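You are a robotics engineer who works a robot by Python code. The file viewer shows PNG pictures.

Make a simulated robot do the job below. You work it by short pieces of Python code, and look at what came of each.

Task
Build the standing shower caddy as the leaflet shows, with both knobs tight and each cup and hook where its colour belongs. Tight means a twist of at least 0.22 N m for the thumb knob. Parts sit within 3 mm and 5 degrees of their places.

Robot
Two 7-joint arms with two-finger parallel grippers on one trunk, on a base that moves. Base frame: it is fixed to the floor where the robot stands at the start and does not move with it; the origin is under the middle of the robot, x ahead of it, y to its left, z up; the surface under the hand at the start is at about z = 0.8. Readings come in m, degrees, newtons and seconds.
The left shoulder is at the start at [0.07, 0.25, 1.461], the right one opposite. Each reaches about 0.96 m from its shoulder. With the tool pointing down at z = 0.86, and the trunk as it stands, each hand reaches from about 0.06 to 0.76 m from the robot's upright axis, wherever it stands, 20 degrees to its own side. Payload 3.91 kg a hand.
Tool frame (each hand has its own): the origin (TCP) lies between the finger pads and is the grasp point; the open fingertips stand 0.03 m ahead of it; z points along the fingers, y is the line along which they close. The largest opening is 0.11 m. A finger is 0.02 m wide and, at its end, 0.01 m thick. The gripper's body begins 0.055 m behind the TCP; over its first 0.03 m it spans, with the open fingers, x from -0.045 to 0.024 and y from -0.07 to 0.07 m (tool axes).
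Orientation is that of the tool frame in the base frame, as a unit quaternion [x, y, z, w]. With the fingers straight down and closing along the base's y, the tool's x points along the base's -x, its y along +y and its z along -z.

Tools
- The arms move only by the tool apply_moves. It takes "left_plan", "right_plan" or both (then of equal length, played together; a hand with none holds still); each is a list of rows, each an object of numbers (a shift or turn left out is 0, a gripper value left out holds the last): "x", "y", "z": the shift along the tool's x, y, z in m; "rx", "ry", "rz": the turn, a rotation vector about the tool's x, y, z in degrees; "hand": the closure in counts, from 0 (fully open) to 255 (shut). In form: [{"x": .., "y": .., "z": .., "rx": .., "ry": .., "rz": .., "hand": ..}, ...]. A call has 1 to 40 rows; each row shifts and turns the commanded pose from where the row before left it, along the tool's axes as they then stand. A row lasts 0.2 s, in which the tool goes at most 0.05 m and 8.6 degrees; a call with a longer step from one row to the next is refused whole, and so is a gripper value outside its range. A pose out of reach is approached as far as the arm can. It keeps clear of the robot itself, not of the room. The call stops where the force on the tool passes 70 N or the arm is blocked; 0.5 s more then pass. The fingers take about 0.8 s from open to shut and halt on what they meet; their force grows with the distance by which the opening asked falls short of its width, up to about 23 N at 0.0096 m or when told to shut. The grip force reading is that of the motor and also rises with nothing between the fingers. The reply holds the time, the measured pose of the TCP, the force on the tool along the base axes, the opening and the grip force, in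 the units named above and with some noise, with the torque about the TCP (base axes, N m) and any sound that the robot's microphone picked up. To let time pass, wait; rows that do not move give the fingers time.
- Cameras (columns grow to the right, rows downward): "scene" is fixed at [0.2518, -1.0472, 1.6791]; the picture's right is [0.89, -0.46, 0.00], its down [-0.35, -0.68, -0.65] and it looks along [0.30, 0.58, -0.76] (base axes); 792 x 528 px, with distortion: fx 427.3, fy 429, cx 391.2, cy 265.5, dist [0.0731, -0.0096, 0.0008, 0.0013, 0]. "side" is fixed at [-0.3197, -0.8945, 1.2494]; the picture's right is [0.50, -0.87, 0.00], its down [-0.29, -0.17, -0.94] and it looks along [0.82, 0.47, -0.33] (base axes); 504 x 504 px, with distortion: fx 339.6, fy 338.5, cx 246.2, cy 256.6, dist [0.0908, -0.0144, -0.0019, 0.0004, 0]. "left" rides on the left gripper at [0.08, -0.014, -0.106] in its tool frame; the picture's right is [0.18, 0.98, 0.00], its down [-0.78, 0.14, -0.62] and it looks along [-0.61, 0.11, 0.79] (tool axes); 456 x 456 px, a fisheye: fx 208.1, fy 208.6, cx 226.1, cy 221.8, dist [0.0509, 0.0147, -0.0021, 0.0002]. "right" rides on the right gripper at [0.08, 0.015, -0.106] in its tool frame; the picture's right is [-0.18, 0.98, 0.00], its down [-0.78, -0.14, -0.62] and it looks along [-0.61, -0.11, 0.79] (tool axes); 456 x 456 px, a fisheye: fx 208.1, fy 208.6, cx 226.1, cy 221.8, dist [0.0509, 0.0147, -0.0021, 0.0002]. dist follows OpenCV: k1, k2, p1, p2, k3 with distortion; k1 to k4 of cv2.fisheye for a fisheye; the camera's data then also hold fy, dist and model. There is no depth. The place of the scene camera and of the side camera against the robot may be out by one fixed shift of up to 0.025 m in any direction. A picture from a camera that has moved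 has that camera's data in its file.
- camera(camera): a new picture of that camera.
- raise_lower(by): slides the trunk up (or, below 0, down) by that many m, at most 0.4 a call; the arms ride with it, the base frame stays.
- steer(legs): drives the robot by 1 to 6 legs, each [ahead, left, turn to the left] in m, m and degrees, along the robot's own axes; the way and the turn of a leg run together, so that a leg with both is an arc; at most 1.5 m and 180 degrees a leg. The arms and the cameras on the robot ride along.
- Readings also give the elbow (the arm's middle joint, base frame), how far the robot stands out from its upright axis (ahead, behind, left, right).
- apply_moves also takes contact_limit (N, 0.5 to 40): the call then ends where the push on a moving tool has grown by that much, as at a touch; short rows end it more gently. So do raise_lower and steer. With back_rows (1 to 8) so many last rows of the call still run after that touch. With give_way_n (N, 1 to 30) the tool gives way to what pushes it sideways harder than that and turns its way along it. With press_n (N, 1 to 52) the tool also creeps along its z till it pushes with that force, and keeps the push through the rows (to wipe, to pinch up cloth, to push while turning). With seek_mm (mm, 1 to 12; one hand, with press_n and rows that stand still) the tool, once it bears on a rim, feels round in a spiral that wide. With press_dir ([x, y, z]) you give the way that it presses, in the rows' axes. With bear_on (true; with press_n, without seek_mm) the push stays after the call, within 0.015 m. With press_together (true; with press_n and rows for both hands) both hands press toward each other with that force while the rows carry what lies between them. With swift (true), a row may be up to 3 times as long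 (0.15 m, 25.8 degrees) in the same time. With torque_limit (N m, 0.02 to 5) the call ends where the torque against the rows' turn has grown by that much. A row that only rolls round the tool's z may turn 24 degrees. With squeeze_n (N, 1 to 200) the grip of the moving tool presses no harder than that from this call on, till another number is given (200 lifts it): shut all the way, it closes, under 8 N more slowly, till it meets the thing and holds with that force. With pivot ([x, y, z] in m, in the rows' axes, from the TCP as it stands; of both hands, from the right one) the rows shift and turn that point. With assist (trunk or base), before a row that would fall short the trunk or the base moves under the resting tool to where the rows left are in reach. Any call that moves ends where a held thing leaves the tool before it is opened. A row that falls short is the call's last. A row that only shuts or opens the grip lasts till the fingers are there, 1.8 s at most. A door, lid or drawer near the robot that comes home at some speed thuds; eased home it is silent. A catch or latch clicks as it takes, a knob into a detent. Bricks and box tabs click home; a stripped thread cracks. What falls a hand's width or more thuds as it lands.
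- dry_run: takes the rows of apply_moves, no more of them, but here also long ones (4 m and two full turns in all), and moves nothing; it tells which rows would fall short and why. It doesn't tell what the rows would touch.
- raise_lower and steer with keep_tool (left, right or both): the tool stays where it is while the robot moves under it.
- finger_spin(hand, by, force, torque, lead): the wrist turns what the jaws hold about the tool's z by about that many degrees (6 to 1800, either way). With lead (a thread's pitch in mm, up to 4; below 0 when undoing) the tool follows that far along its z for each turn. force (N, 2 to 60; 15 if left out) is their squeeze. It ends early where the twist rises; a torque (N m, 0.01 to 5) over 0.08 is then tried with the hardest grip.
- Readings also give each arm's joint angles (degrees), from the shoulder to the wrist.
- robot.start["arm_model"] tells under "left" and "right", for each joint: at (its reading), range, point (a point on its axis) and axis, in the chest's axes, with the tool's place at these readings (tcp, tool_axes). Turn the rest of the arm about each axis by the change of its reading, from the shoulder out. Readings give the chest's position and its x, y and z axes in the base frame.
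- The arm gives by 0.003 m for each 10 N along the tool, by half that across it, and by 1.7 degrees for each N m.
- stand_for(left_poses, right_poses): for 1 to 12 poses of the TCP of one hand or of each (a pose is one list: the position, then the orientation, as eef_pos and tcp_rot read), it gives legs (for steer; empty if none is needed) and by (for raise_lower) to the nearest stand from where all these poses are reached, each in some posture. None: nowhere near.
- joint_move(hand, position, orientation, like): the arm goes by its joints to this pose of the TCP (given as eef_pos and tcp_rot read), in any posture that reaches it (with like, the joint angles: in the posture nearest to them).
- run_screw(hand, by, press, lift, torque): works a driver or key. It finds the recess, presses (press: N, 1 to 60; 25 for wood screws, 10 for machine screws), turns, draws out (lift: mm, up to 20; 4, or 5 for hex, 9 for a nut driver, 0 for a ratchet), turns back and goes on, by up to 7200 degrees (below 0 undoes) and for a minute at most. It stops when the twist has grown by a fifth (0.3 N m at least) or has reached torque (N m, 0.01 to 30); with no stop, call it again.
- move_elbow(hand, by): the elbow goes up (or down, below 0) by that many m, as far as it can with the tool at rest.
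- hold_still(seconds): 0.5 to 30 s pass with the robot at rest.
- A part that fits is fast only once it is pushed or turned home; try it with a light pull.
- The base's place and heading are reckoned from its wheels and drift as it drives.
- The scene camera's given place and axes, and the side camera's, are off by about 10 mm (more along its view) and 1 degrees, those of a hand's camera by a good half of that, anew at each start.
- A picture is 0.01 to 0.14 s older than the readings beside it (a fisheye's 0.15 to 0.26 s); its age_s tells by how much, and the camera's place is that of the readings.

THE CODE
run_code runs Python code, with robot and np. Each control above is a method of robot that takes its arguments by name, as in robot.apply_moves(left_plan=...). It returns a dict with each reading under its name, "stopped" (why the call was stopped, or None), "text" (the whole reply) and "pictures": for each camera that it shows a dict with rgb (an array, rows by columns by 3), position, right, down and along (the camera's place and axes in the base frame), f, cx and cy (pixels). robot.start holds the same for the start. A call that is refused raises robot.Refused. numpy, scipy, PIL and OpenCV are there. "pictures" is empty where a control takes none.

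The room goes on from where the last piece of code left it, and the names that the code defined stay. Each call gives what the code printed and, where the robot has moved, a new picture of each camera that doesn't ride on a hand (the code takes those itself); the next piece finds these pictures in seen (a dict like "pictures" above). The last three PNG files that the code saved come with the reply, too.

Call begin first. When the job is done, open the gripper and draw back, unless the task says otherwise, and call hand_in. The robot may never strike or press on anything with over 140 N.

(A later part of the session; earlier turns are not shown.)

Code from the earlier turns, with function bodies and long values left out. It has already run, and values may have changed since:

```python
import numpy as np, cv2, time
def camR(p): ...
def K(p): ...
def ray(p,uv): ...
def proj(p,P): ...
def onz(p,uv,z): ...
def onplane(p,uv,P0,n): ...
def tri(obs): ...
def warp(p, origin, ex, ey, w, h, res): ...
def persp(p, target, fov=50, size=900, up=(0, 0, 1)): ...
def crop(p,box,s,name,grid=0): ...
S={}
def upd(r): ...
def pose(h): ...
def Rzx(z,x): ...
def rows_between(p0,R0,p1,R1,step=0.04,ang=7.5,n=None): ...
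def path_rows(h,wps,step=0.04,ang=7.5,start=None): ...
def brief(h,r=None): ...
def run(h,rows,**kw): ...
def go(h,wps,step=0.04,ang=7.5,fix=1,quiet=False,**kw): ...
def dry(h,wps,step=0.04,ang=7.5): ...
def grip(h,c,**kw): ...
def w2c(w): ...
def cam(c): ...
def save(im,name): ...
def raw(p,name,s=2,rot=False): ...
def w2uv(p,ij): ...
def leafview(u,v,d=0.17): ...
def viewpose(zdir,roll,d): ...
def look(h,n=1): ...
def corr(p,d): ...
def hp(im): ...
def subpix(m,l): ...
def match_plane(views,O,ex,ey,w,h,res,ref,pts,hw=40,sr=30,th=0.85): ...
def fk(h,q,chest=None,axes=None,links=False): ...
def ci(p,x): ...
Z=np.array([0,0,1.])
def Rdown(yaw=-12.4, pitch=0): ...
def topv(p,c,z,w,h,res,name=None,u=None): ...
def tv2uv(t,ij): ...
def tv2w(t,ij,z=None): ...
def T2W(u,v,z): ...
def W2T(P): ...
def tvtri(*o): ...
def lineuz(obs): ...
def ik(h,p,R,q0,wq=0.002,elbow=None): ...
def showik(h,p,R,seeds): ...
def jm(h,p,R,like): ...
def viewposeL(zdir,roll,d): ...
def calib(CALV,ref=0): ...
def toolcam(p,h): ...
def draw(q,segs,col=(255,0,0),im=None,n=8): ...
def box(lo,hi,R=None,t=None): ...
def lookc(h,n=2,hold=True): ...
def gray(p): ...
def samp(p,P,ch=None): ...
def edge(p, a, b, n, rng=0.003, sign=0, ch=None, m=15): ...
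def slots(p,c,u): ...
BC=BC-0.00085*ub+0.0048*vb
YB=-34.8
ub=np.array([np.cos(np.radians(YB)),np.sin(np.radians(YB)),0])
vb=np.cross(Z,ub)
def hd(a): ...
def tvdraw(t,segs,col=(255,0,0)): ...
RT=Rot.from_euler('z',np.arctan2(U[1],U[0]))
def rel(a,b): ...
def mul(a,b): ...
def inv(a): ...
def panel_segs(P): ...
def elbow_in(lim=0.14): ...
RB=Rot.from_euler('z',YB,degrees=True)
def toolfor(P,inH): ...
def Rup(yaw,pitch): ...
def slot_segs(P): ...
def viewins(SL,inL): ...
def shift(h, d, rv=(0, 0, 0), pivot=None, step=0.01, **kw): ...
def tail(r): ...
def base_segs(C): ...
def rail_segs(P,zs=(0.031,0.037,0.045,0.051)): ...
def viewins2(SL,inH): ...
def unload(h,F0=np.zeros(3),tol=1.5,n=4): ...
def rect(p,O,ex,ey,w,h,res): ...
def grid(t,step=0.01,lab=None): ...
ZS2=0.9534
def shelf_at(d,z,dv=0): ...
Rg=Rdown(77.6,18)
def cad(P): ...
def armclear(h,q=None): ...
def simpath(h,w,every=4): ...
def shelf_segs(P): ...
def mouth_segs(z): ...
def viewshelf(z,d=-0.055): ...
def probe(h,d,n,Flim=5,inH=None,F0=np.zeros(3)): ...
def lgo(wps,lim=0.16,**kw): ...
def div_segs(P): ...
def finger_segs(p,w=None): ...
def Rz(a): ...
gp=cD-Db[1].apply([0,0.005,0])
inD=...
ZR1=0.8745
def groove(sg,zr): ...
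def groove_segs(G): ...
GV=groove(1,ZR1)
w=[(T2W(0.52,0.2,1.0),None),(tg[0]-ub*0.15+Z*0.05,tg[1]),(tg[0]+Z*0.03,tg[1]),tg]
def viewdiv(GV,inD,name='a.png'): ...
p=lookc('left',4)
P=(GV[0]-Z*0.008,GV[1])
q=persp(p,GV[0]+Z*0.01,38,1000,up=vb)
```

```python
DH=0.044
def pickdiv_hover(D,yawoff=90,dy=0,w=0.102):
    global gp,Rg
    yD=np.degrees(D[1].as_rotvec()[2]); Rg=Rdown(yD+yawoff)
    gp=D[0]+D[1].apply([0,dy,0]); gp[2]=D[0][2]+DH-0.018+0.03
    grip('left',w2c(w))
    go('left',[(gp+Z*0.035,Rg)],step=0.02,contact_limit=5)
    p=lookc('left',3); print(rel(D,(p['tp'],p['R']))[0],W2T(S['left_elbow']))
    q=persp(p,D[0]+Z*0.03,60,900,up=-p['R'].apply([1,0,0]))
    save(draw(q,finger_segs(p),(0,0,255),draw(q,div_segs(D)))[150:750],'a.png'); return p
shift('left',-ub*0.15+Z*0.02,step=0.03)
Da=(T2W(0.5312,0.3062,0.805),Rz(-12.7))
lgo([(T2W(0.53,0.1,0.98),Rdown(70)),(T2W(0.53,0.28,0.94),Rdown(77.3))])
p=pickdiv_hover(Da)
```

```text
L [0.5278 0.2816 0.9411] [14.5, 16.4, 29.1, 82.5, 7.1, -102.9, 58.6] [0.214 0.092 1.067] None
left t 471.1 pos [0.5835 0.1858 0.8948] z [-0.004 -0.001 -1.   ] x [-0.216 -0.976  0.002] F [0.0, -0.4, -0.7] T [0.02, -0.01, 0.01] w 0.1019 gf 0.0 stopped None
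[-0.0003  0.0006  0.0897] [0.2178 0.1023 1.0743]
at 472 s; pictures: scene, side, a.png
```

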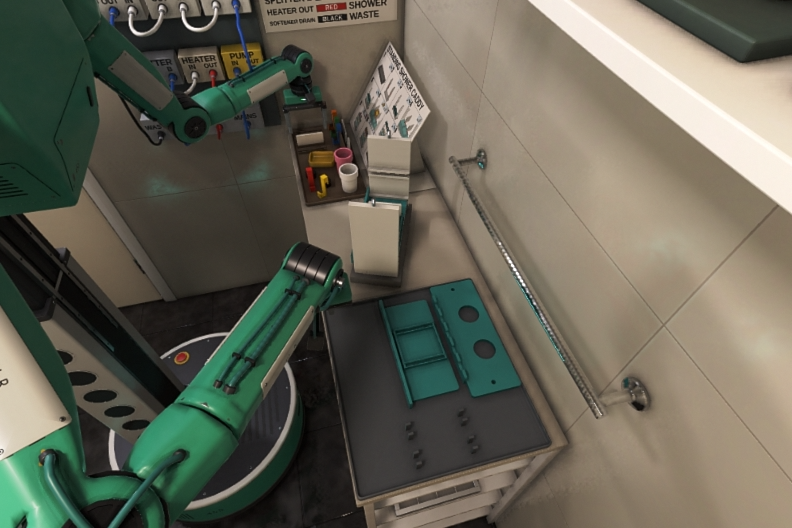

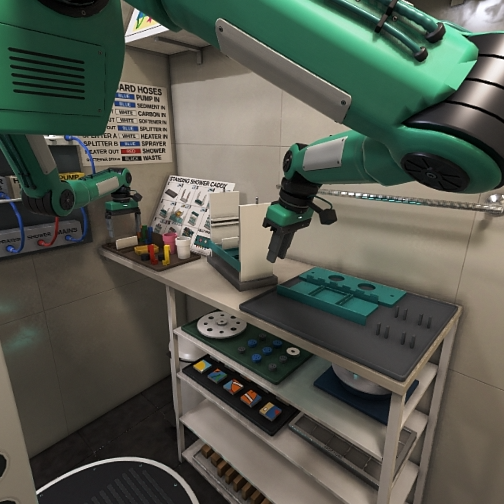

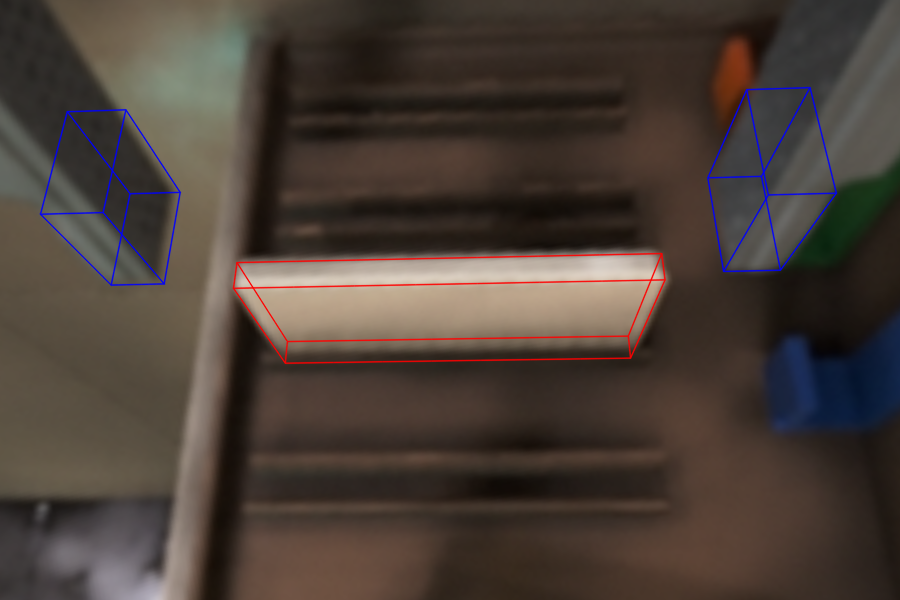

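```python
def pickdiv(D,lift=0.07):
    global inD
    r=shift('left',[0,0,gp[2]-pose('left')[0][2]],step=0.004,contact_limit=3); brief('left')
    if r['stopped']: return False
    grip('left',255); brief('left')
    G=lookc('left',3); inD=rel((G['tp'],G['R']),D); inD=(inD[0]*[1,0,1],inD[1]); print(inD[0],np.degrees(inD[1].as_rotvec()))
    r=shift('left',[0,0,lift],step=0.006,contact_limit=4); brief('left')
    p=lookc('left',3); P=mul((p['tp'],p['R']),inD)
    q=persp(p,P[0]+Z*0.022,55,900,up=-p['R'].apply([1,0,0])); save(draw(q,div_segs(P))[250:650],'a.png'); return True
pickdiv(Da)
GV=groove(-1,ZR1); GVr=(GV[0],GV[1]*Rz(180))
tg=toolfor((GV[0]+Z*0.02,GVr[1]),inD)
w=[(T2W(0.53,0.1,0.99),Rdown(60)),(T2W(0.52,-0.08,1.0),Rdown(-30)),(tg[0]-ub*0.16+Z*0.04,Rdown(-100)),(tg[0]-ub*0.15+Z*0.04,tg[1]),(tg[0]+Z*0.03,tg[1]),tg]
simpath('left',w,5); r=dry('left',w)
```

```text
left t 473.8 pos [0.5839 0.185  0.8611] z [-0.004 -0.001 -1.   ] x [-0.216 -0.976  0.002] F [-0.3, -0.2, -0.3] T [0.01, 0.04, -0.02] w 0.1019 gf 0.0 stopped None
left t 474.8 pos [0.5853 0.1851 0.8633] z [-0.009 -0.005 -1.   ] x [-0.223 -0.975  0.007] F [-0.2, -0.1, 0.8] T [-0.03, 0.01, 0.07] w 0.0871 gf 22.8 stopped None
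[ 0.0003 -0.      0.0572] [-126.7927  127.2864    0.1686]
left t 478.5 pos [0.5843 0.1865 0.9315] z [-0.006 -0.002 -1.   ] x [-0.223 -0.975  0.003] F [1.0, -0.6, -0.3] T [-0.01, -0.02, -0.02] w 0.0871 gf 23.1 stopped None
[  14.   17.   27.   83.    8. -103.   58.] 0.0 [[0.21, 0.1, 1.07], [0.53, 0.27, 1.13]] (0.29, 'Lpanel')
[  10.   11.   10.  103.   10. -114.   65.] 0.0 [[0.19, 0.05, 1.05], [0.53, 0.1, 1.18]] (0.169, 'Lpanel')
[   9.   15.   -5.  106.   17. -114.   44.] 0.0 [[0.18, 0.08, 1.05], [0.53, 0.02, 1.18]] (0.137, 'Lpanel')
[  13.   18.  -19.  108.   23. -113.   23.] 0.0 [[0.2, 0.09, 1.06], [0.52, -0.05, 1.19]] (0.124, 'Lpanel')
[  17.   21.  -32.  108.   28. -110.   -0.] 0.0 [[0.23, 0.11, 1.08], [0.51, -0.11, 1.19]] (0.133, 'Lpanel')
[  23.   23.  -43.  108.   33. -107.  -25.] 0.0 [[0.26, 0.11, 1.09], [0.5, -0.15, 1.18]] (0.125, 'Rpanel')
[  29.   25.  -52.  107.   38. -103.  -50.] 0.0 [[0.29, 0.12, 1.11], [0.5, -0.17, 1.18]] (0.111, 'Rpanel')
[ 43.  11. -54.  76.  39. -96. -66.] 0.0 [[0.38, 0.03, 1.15], [0.64, -0.23, 1.17]] (0.06, 'Rstud')
[ 42.  10. -55.  72.  38. -92. -67.] 0.0 [[0.37, 0.03, 1.14], [0.64, -0.23, 1.14]] (0.039, 'Rstud')
every row is in reach
at 479 s; pictures: scene, side, a.png
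```

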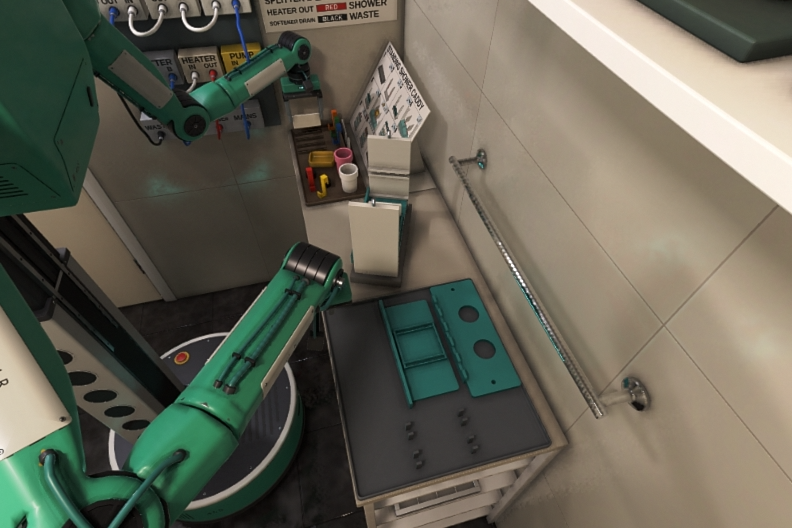

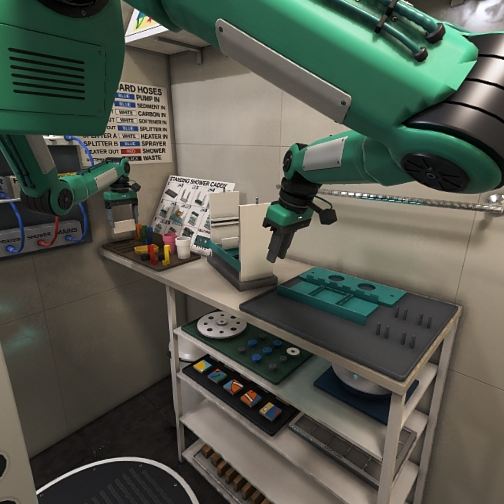

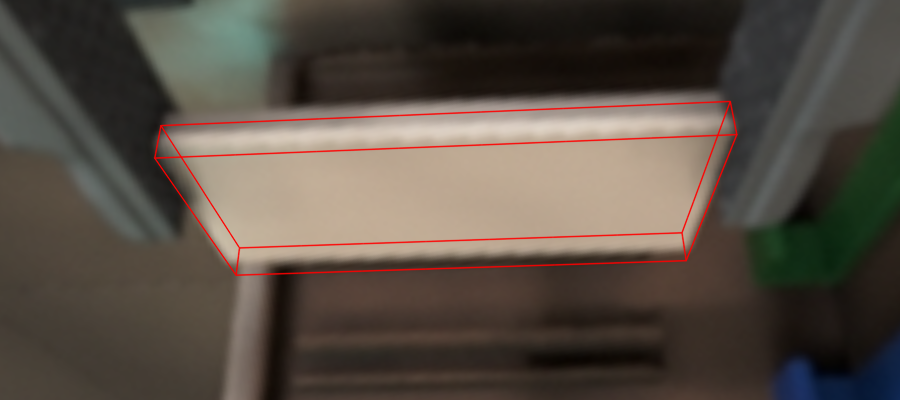

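```python
inD=(inD[0]+[-0.0013,0,0],inD[1])
tg=toolfor((GV[0]+Z*0.02,GVr[1]),inD)
lgo(w[:4]); print(armclear('left'))
go('left',[(tg[0]+Z*0.03,tg[1]),tg],step=0.02,contact_limit=6); print(armclear('left'),S['left_joint angles'])
p,q=viewdiv(GVr,inD)
```

```text
L [ 0.5051 -0.1694  0.993 ] [27.4, 24.2, -50.4, 107.1, 36.8, -104.2, -58.0] [0.284 0.119 1.11 ] None
{'fore': (0.127, 'Rpanel'), 'wrist': (0.115, 'Rpanel'), 'elbow': (0.335, 'Lpanel')}
left t 496.5 pos [ 0.58   -0.3586  0.9524] z [ 0.009  0.    -1.   ] x [0.575 0.818 0.005] F [-0.8, -0.9, 0.5] T [0.01, -0.01, 0.0] w 0.0871 gf 22.6 stopped None
{'fore': (0.053, 'Rstud'), 'wrist': (0.041, 'Rstud'), 'elbow': (0.229, 'Lpanel')} [40.0, 10.0, -51.9, 73.7, 35.6, -93.5, -68.6]
div [ 1.1 -1.2 20.6] [-0.17 -0.03 -0.06]
at 497 s; pictures: scene, side, a.png
```

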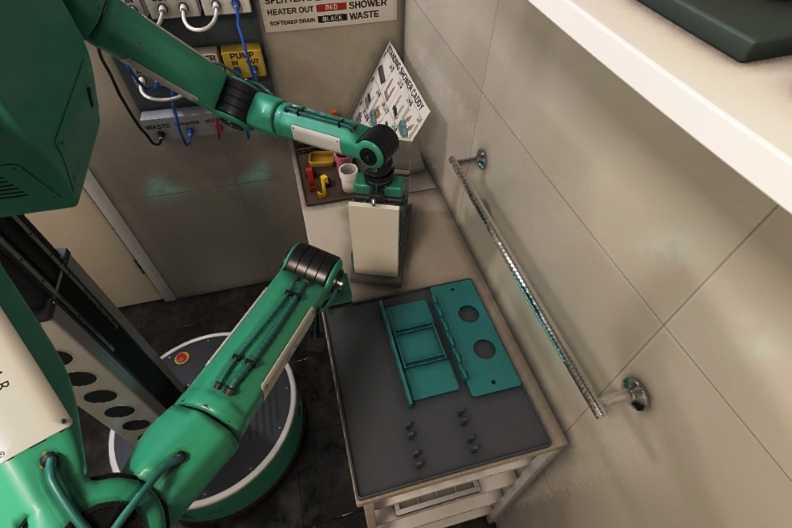

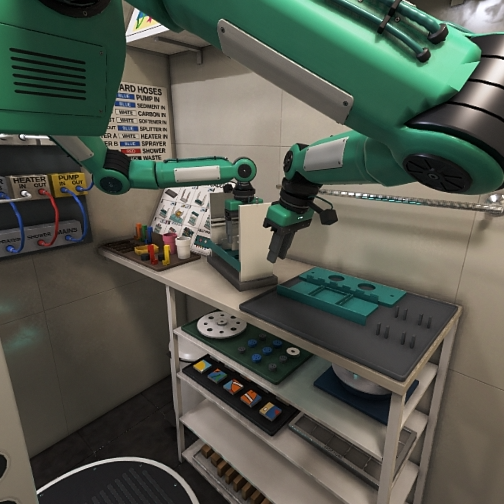

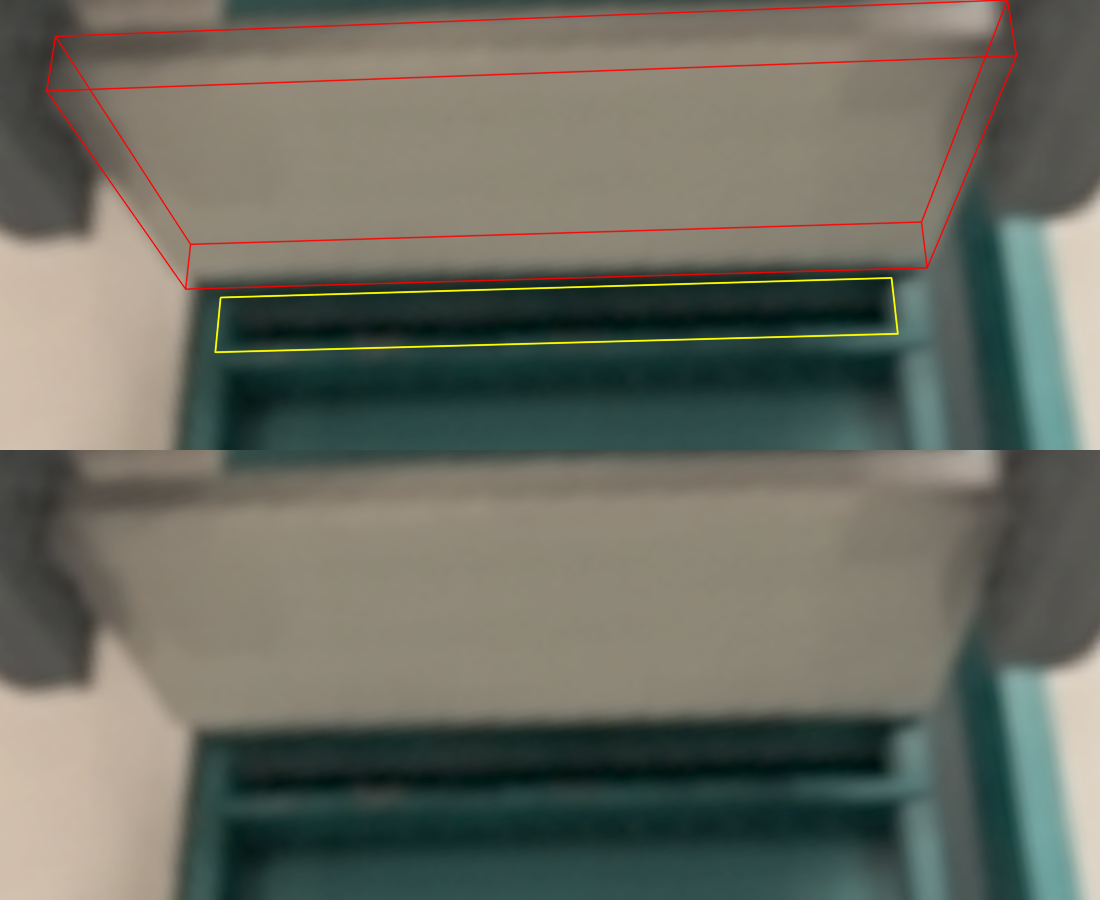

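```python
shift('left',RB.apply([0,-0.0006,-0.012]))
r=shift('left',[0,0,-0.022],step=0.002,contact_limit=3); brief('left')
p,q=viewdiv(GVr,inD)
```

```text
STOPPED: stopped in row 11 (left hand): the force on the tool changed by as much as was asked; the commanded pose now lies on the row's line, as far along as the tool got
left t 500.7 pos [ 0.5809 -0.3607  0.9234] z [ 0.006  0.001 -1.   ] x [0.575 0.818 0.004] F [-0.5, -1.0, 0.5] T [0.04, 0.01, 0.03] w 0.0871 gf 23.3 stopped stopped in row 11 (left hand): the force on the tool changed by as much as was asked; the commanded pose now lies on the row's line, as far along as the tool got
div [-0.2  0.3 -8. ] [-0.01 -0.01 -0.1 ]
at 501 s; pictures: scene, side, a.png
```

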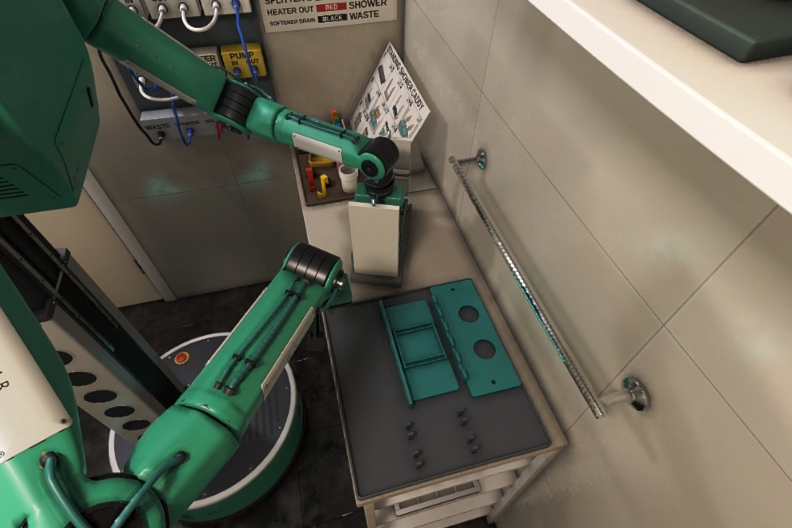

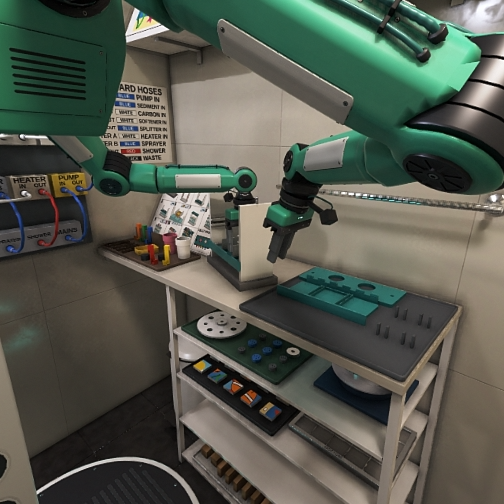

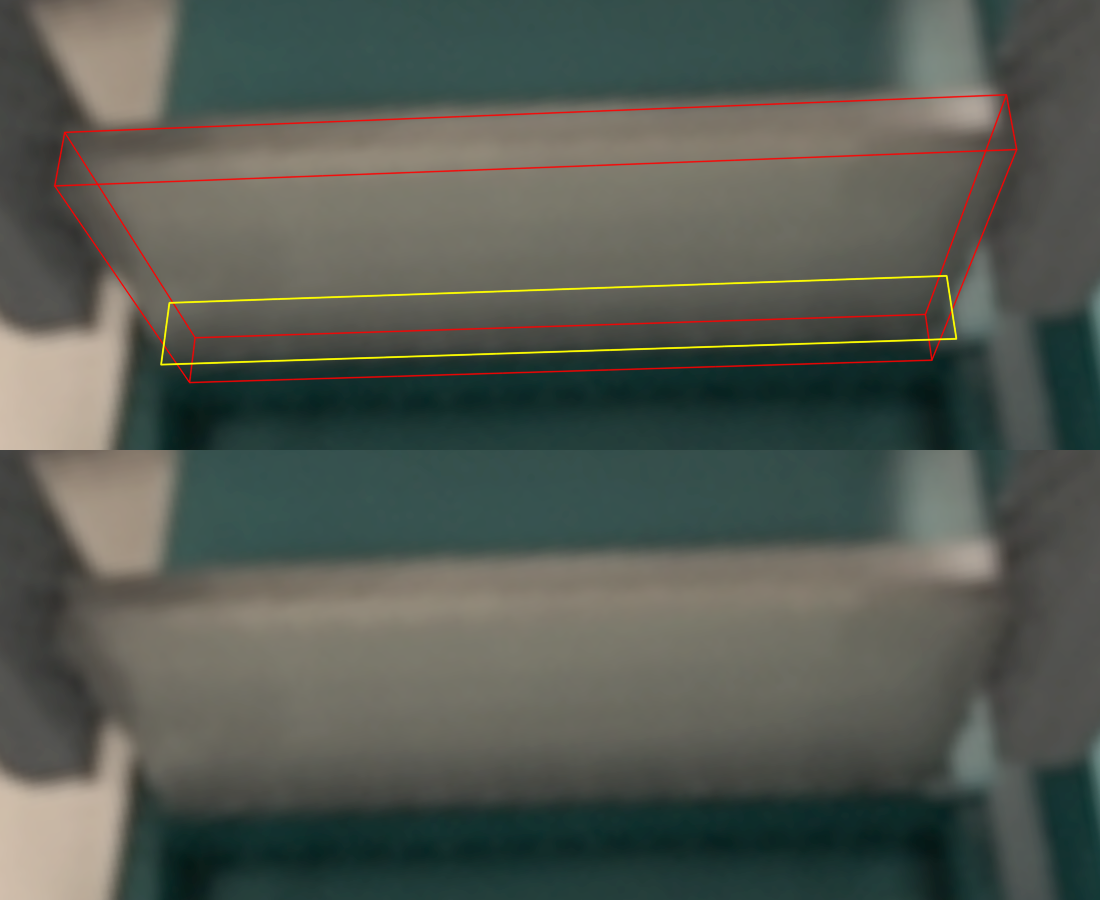

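```python
probe('left',-Z*0.0012,3,4,inD)
unload('left',tol=1.5)
grip('left',w2c(0.10))
shift('left',Z*0.04,step=0.01)
shift('left',-ub*0.15+Z*0.02,step=0.03)
lgo([(BC-ub*0.16+Z*0.17,Rdown(YB-30,10)),(BC-ub*0.10+Z*0.15,Rdown(YB,45))]); grip('left',0)
F3=lookc('left',4)
q=persp(F3,BC+Z*0.06,75,1300); q['rgb']=(255*(q['rgb']/255.)**0.8).astype(np.uint8)
im=q['rgb'].copy()
for sg in(1,-1): im=draw(q,div_segs((groove(sg,0.8655)[0],RB)),im=im)
im=draw(q,shelf_segs((np.array([BC[0],BC[1],0.8625])-ub*0.055,RB))[12:],(255,255,0),im)
save(im[350:950],'a.png')
```

```text
[  0.4 -42.3  42.6] [-0.1 -0.2  2.4] [-0.03  0.09  0.05]
[  0.4 -42.3  42.5] [ 0.  -0.4  4.6] [-0.02  0.25  0.02]
force [-0.61  0.22 -0.04]
L [ 0.5668 -0.1517  0.9757] [-1.9, 11.9, -20.5, 110.8, 9.6, -59.1, 1.3] [0.104 0.046 1.039] None
at 515 s; pictures: scene, side, a.png
```

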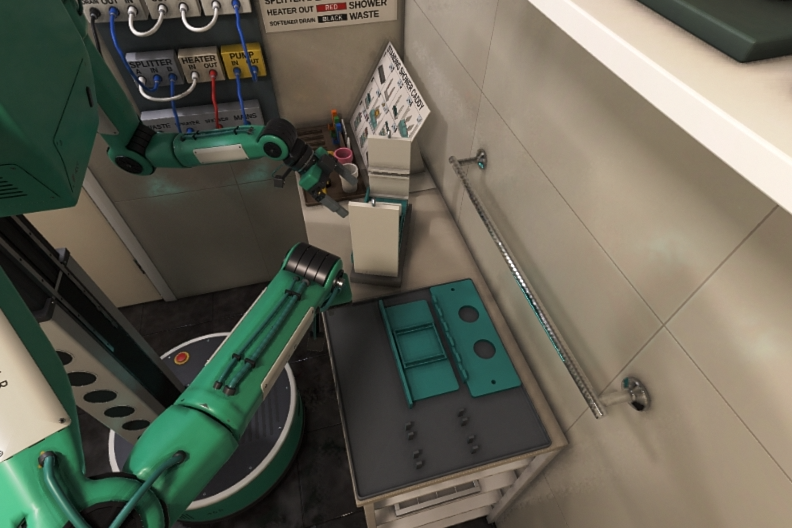

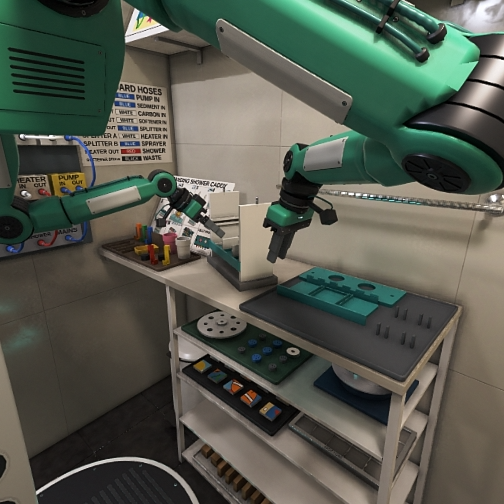

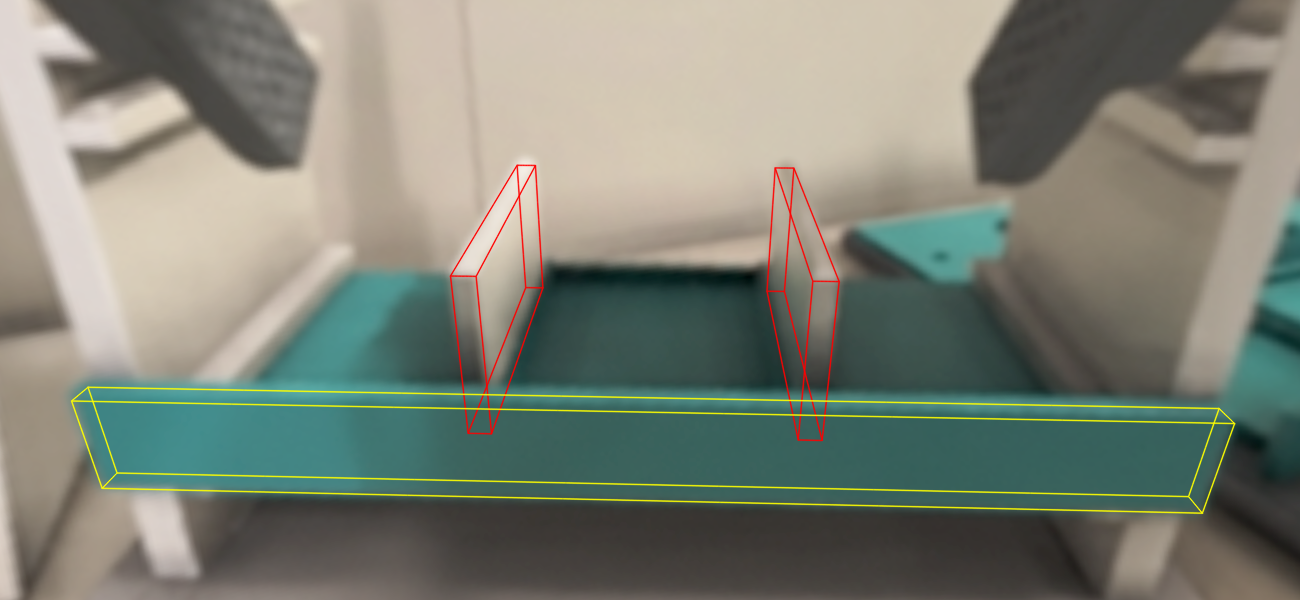

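```python
lgo([(T2W(0.50,-0.05,1.03),Rdown(YB,45)),(T2W(0.45,0.075,1.06),Rdown(-30,48))])
grip('right',w2c(0.022))
Rg=Rdown(77.6,18)
tip=T2W(0.6008,-0.5265+0.0655,0.814+0.0031+0.0015); gp=tip-Rg.apply([0,0,0.03])
go('right',[(gp+Z*0.08,Rg),(gp+Z*0.024,Rg)],step=0.03); print(S['right_joint angles'],armclear('right'))
p=lookc('right',3)
t=topv(p,T2W(0.63,-0.52,0),0.834,0.32,0.12,1/4000)
t['rgb']=(255*(t['rgb']/255.)**0.7).astype(np.uint8)
save(tvdraw(t,box([0.5978,-0.6575,0.834],[0.6038,-0.3955,0.834],RT)+box([0.6118,-0.5745,0.821],[0.7078,-0.4785,0.821],RT)),'a.png'); print(W2T(p['tp']),W2T(gp))
```

```text
elbow [-0.044  0.207  1.146] -> [-0.047  0.158  1.11 ]
L [0.4492 0.0761 1.0594] [-27.8, 27.3, 14.7, 131.2, 40.4, -57.6, -10.9] [-0.047  0.158  1.11 ] None
right t 522.0 pos [ 0.4853 -0.5882  0.8701] z [ 0.065  0.301 -0.952] x [-0.202 -0.93  -0.308] F [-0.1, -0.2, 0.5] T [-0.01, -0.02, -0.03] w 0.0216 gf 0.1 stopped None
[38.8, 34.7, -66.3, 77.9, 67.1, -62.4, -56.0] {'fore': (0.154, 'Rpanel'), 'wrist': (0.142, 'Rpanel'), 'elbow': (0.408, 'rail')}
[ 0.6005 -0.471   0.8708] [ 0.6008 -0.4703  0.8471]
at 523 s; pictures: scene, side, a.png
```

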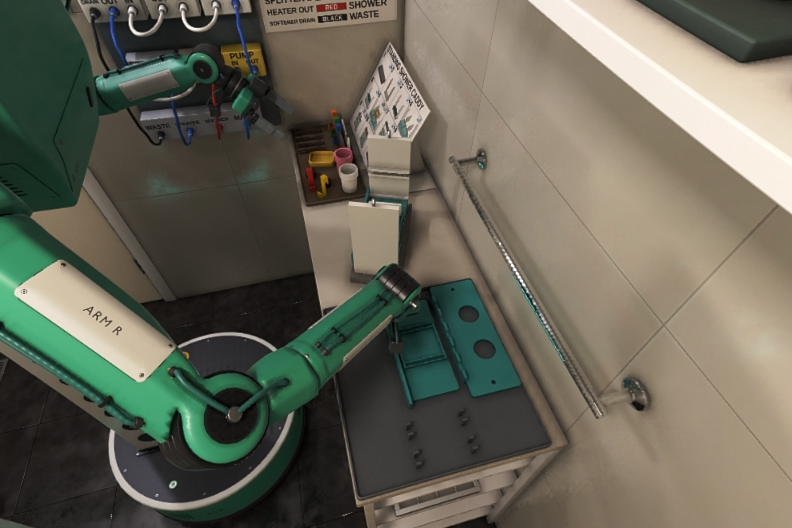

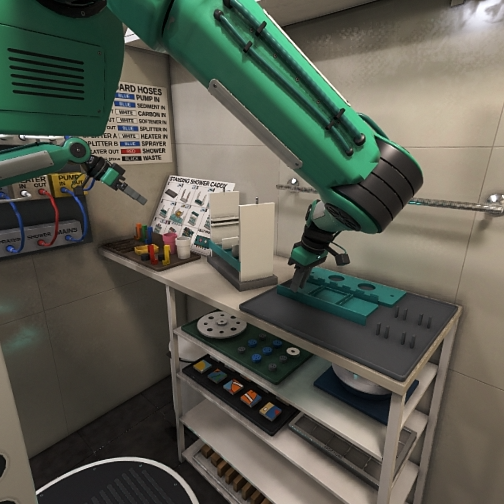

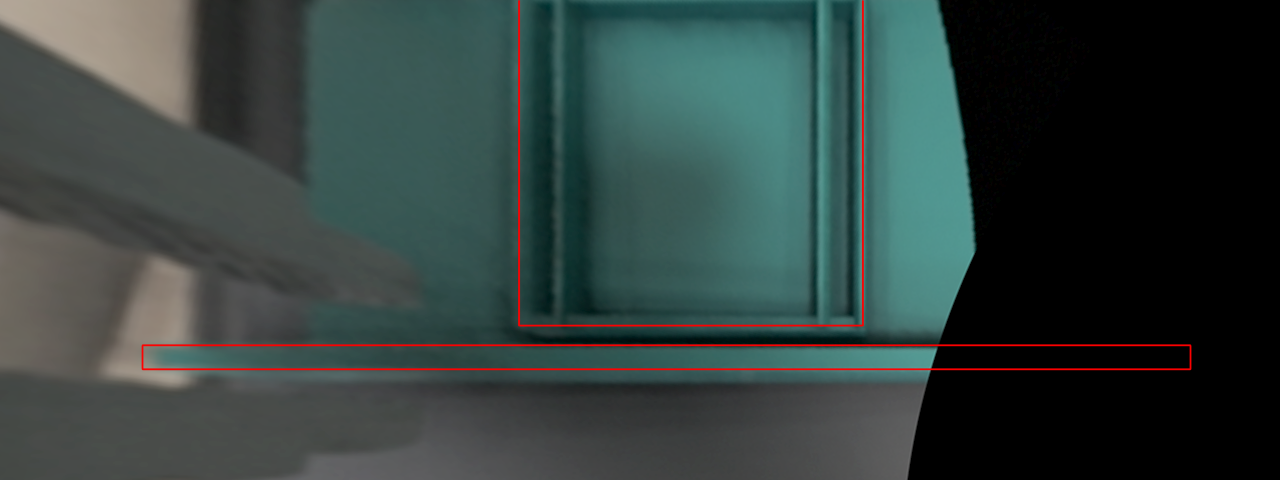

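```python
shift('right',T2W(0,0.0005,-0.014))
r=shift('right',[0,0,-0.016],step=0.002,contact_limit=4); brief('right')
shift('right',[0,0,0.002])
grip('right',255); brief('right')
G1=lookc('right',3); print(W2T(G1['tp']))
inS=rel((G1['tp'],G1['R']),(T2W(W2T(G1['tp'])[0]+0.003,-0.5265,0.8100),RT)); print(inS[0],np.degrees(inS[1].as_rotvec()))
shift('right',[0,0,0.03],step=0.005,contact_limit=8); r=upd(robot.hold_still(seconds=1)); brief('right'); print(r['right_mean force'])
G2=lookc('right',3)
save(np.hstack([G2['rgb'],np.clip(128+3*(G1['rgb'].astype(int)-G2['rgb']),0,255).astype(np.uint8)]),'a.png')
wr=[toolfor((T2W(0.55,-0.53,0.90),RT),inS),toolfor((T2W(0.42,-0.52,0.95),RT),inS),toolfor((T2W(0.42,-0.17,0.955),RT),inS),shelf_at(-0.18,ZS2),shelf_at(-0.055,ZS2)]
dry('right',wr); simpath('right',wr,4)
```

```text
STOPPED: stopped in row 9 (right hand): the force on the tool changed by as much as was asked; the commanded pose now lies on the row's line, as far along as the tool got
right t 525.7 pos [ 0.4855 -0.5878  0.8458] z [ 0.065  0.301 -0.952] x [-0.202 -0.93  -0.308] F [0.0, -0.1, 0.9] T [0.0, 0.02, -0.01] w 0.0216 gf 0.0 stopped stopped in row 9 (right hand): the force on the tool changed by as much as was asked; the commanded pose now lies on the row's line, as far along as the tool got
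right t 526.8 pos [ 0.4861 -0.5881  0.8471] z [ 0.063  0.3   -0.952] x [-0.202 -0.93  -0.306] F [0.1, 0.9, 0.2] T [0.06, -0.02, 0.0] w 0.0056 gf 22.4 stopped None
[ 0.6017 -0.4703  0.8475]
[ 0.065  -0.0029  0.0185] [ 117.8486 -117.5329  -18.6315]
right t 530.2 pos [ 0.4851 -0.588   0.8776] z [ 0.064  0.305 -0.95 ] x [-0.203 -0.928 -0.312] F [-0.6, -0.9, -2.6] T [0.14, 0.07, -0.01] w 0.0056 gf 23.1 stopped None
[-0.11, -0.08, -1.98]
every row is in reach
[ 38.  38. -66.  84.  67. -65. -53.] 0.0 [[0.31, -0.76, 1.18], [0.58, -0.53, 1.08]] (0.151, 'Rpanel')
[ 34.  49. -65. 109.  62. -68. -38.] 0.0 [[0.26, -0.82, 1.21], [0.48, -0.53, 1.14]] (0.199, 'Rstud')
[ 32.  42. -68. 120.  52. -75. -22.] 0.0 [[0.27, -0.78, 1.17], [0.42, -0.44, 1.17]] (0.176, 'Rpanel')
[ 35.  20. -73. 110.  44. -83. -12.] 0.0 [[0.33, -0.64, 1.12], [0.42, -0.29, 1.17]] (0.121, 'Rpanel')
[ 38.   0. -74.  91.  39. -83.  -5.] 0.0 [[0.35, -0.51, 1.12], [0.44, -0.16, 1.17]] (0.129, 'Rpanel')
[ 44.  -5. -67.  73.  39. -78.  -3.] 0.0 [[0.38, -0.47, 1.15], [0.55, -0.15, 1.17]] (0.083, 'Rpanel')
[ 47.  -5. -64.  65.  43. -75. -10.] 0.0 [[0.4, -0.48, 1.17], [0.61, -0.17, 1.17]] (0.068, 'Rpanel')
at 531 s; pictures: scene, side, a.png
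```

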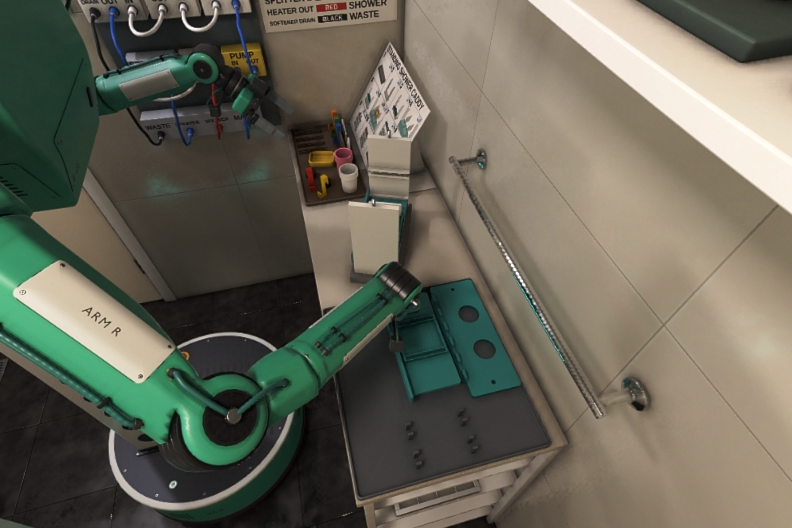

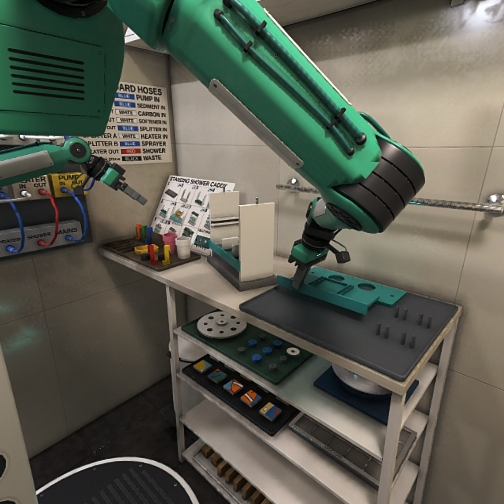

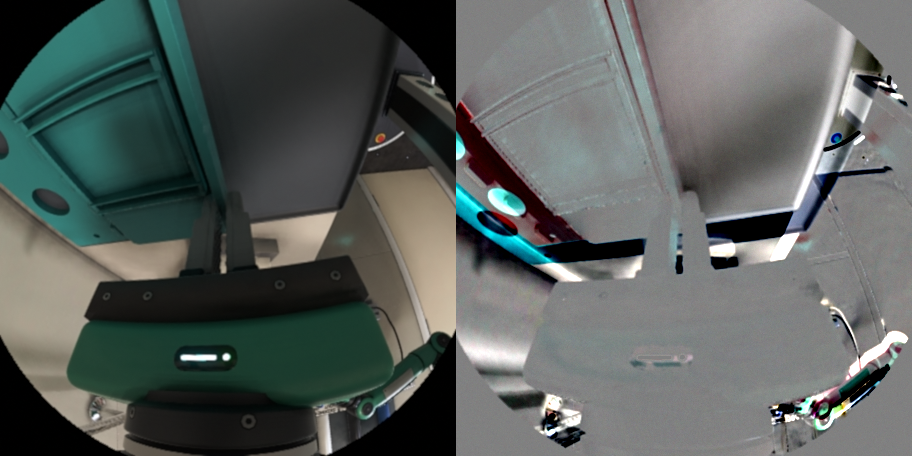

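```python
go('right',wr[:4],step=0.025,ang=5); print(S['right_joint angles'],armclear('right'))
def viewshelf(z,d=-0.055):
    A=lookc('right',3); P=mul((A['tp'],A['R']),inS); c=np.array([BC[0],BC[1],z])
    rr=rel((c,RB),P); print('shelf',(rr[0]*1000).round(1),np.degrees(rr[1].as_rotvec()).round(2),'back corners',[(rr[0]+rr[1].apply([0.11,s*0.118,0])).round(4) for s in(1,-1)])
    B=lookc('left',3,hold=False)
    qs=[persp(A,c+ub*d+vb*0.11,35,550),persp(B,c+ub*d+vb*0.11,20,550),persp(B,c+ub*d-vb*0.11,17,550)]
    save(np.hstack([draw(q,mouth_segs(z),(0,255,0),draw(q,shelf_segs(P)[:12])) for q in qs]),'a.png'); return A
A=viewshelf(ZS2)
```

```text
right t 538.4 pos [ 0.4865 -0.1772  0.9909] z [ 0.177  0.253 -0.951] x [-0.542 -0.782 -0.309] F [-0.3, -0.8, -1.3] T [0.11, 0.03, 0.01] w 0.0056 gf 22.6 stopped None
[39.5, -6.1, -69.2, 79.7, 33.8, -81.1, 3.4] {'fore': (0.112, 'Rpanel'), 'wrist': (0.143, 'Rpanel'), 'elbow': (0.197, 'Rpanel')}
shelf [-179.1   -1.1   -0. ] [ 0.11 -0.12 -0.08] back corners [array([-0.0689,  0.1167,  0.0004]), array([-0.0692, -0.1193, -0.    ])]
at 539 s; pictures: scene, side, a.png
```

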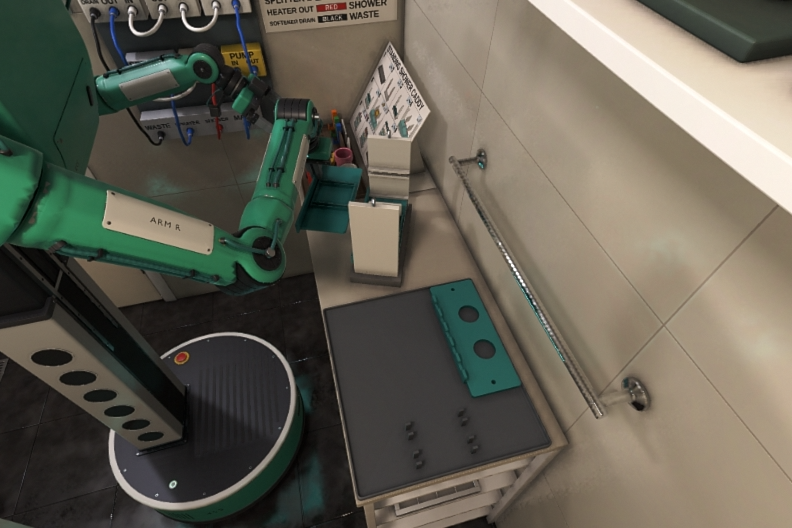

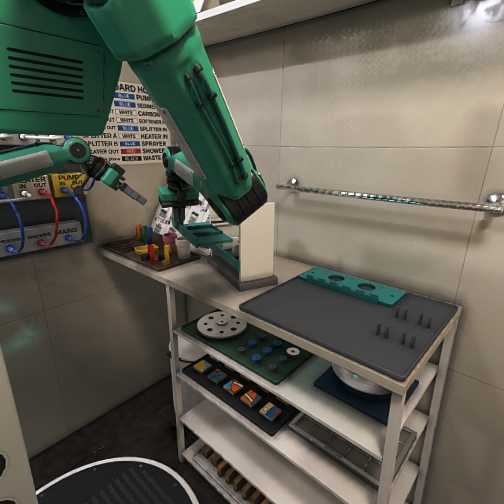

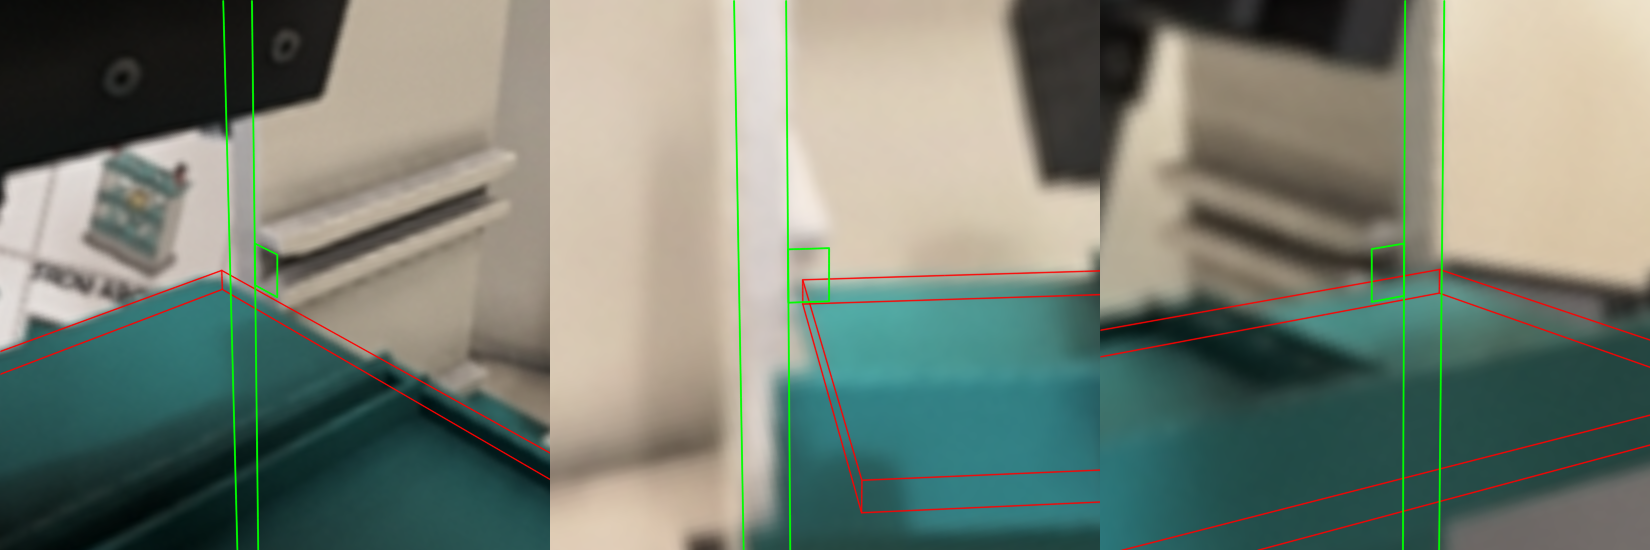

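```python
shift('right',vb*0.0008+Z*0.0008)
def slide(target,maxit=8):
    for i in range(maxit):
        P=mul(pose('right'),inS); left=target-cad(P[0])[0]
        if left<0.002: break
        r=shift('right',ub*min(0.025,left),step=0.0025,contact_limit=3.5); st=r['stopped']
        r=upd(robot.hold_still(seconds=0.5)); P=mul(pose('right'),inS)
        print((cad(P[0])*1000).round(1),RB.inv().apply(r['right_mean force']).round(1),RB.inv().apply(r['right_ft_torque']).round(2),armclear('right')['fore'])
        if st: break
slide(-0.135)
A=viewshelf(ZS2)
```

```text
[-155.8   -0.5  130.7] [ 0.2 -0.7 -2.2] [ 0.11  0.1  -0.05] (0.101, 'Rpanel')
[-134.4    0.   131.4] [ 0.1  0.1 -2. ] [ 0.08  0.08 -0.04] (0.091, 'Rpanel')
shelf [-134.5   -0.3    0.8] [ 0.11  0.06 -0.16] back corners [array([-0.0242,  0.1174,  0.0008]), array([-0.0248, -0.1186,  0.0004])]
at 546 s; pictures: scene, side, a.png
```

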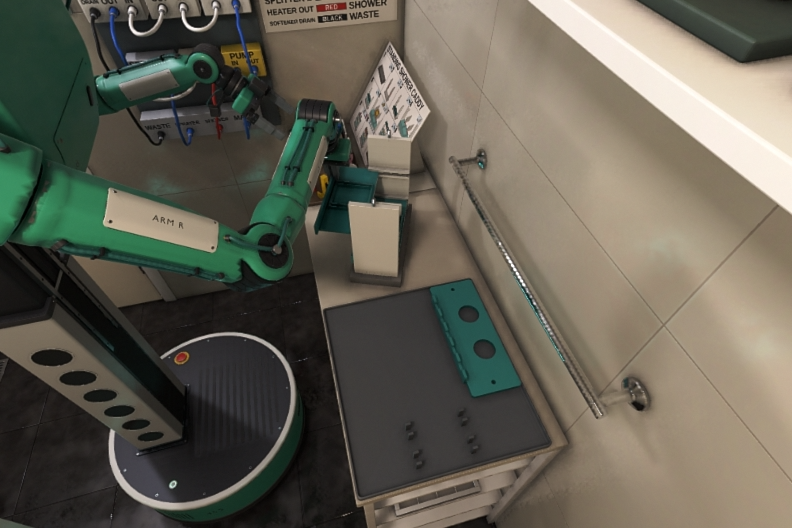

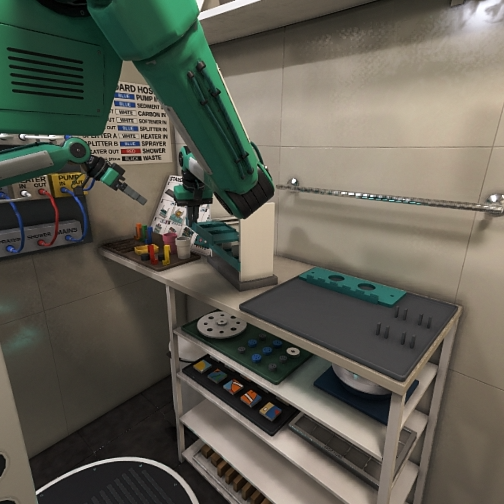

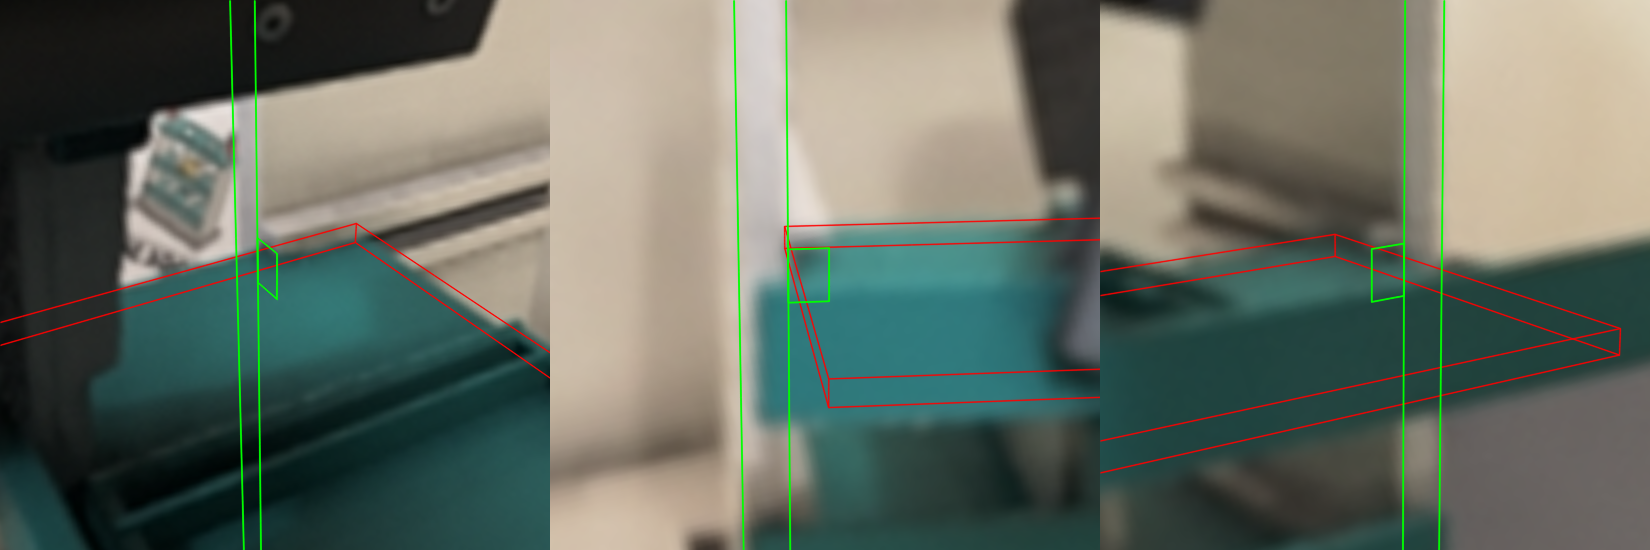

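```python
slide(-0.061)
if cad(mul(pose('right'),inS)[0])[0]>-0.065:
    for i in range(12):
        shift('right',ub*0.001); r=upd(robot.hold_still(seconds=0.5)); P=mul(pose('right'),inS)
        F=RB.inv().apply(r['right_mean force']); print((cad(P[0])*1000).round(1),F.round(1),RB.inv().apply(r['right_ft_torque']).round(2))
        if F[0]<-2.0 or cad(P[0])[0]>-0.0525: break
A=viewshelf(ZS2)
```

```text
[-107.5    0.1  131. ] [-0.1 -0.5 -1.6] [ 0.03  0.07 -0.03] (0.081, 'Rpanel')
[-85.3   1.3 130.8] [-0.  -0.2 -2.1] [0.07 0.05 0.01] (0.074, 'Rpanel')
[-59.9   0.  131.2] [ 0.3 -0.5 -2.3] [0.08 0.1  0.01] (0.07, 'Rpanel')
[-59.6   1.4 132.4] [ 0.3 -0.3 -1.8] [0.05 0.09 0.  ]
[-58.7   0.9 132. ] [-0.1 -0.  -1.1] [ 0.07  0.02 -0.02]
[-56.6   0.9 131. ] [ 0.2 -0.5 -1.3] [ 0.05  0.06 -0.01]
[-56.8   0.3 131.4] [-0.1 -0.4 -1.5] [-0.05  0.02 -0.07]
[-56.3  -1.5 131.3] [ 0.2 -0.1 -1.8] [0.07 0.05 0.  ]
[-54.    0.5 130.3] [-0.6 -0.5 -1.4] [-0.14 -0.02 -0.03]
[-53.8   0.8 130.6] [-1.9 -0.5 -2. ] [-0.04  0.01  0.03]
[-53.1   1.2 131. ] [-4.  -0.8 -0. ] [ 0.01  0.07 -0.06]
shelf [-53.4   0.4   0.6] [-0.01  0.26 -0.14] back corners [array([0.0568, 0.1181, 0.    ]), array([ 0.0563, -0.1179,  0.0001])]
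at 563 s; pictures: scene, side, a.png
```

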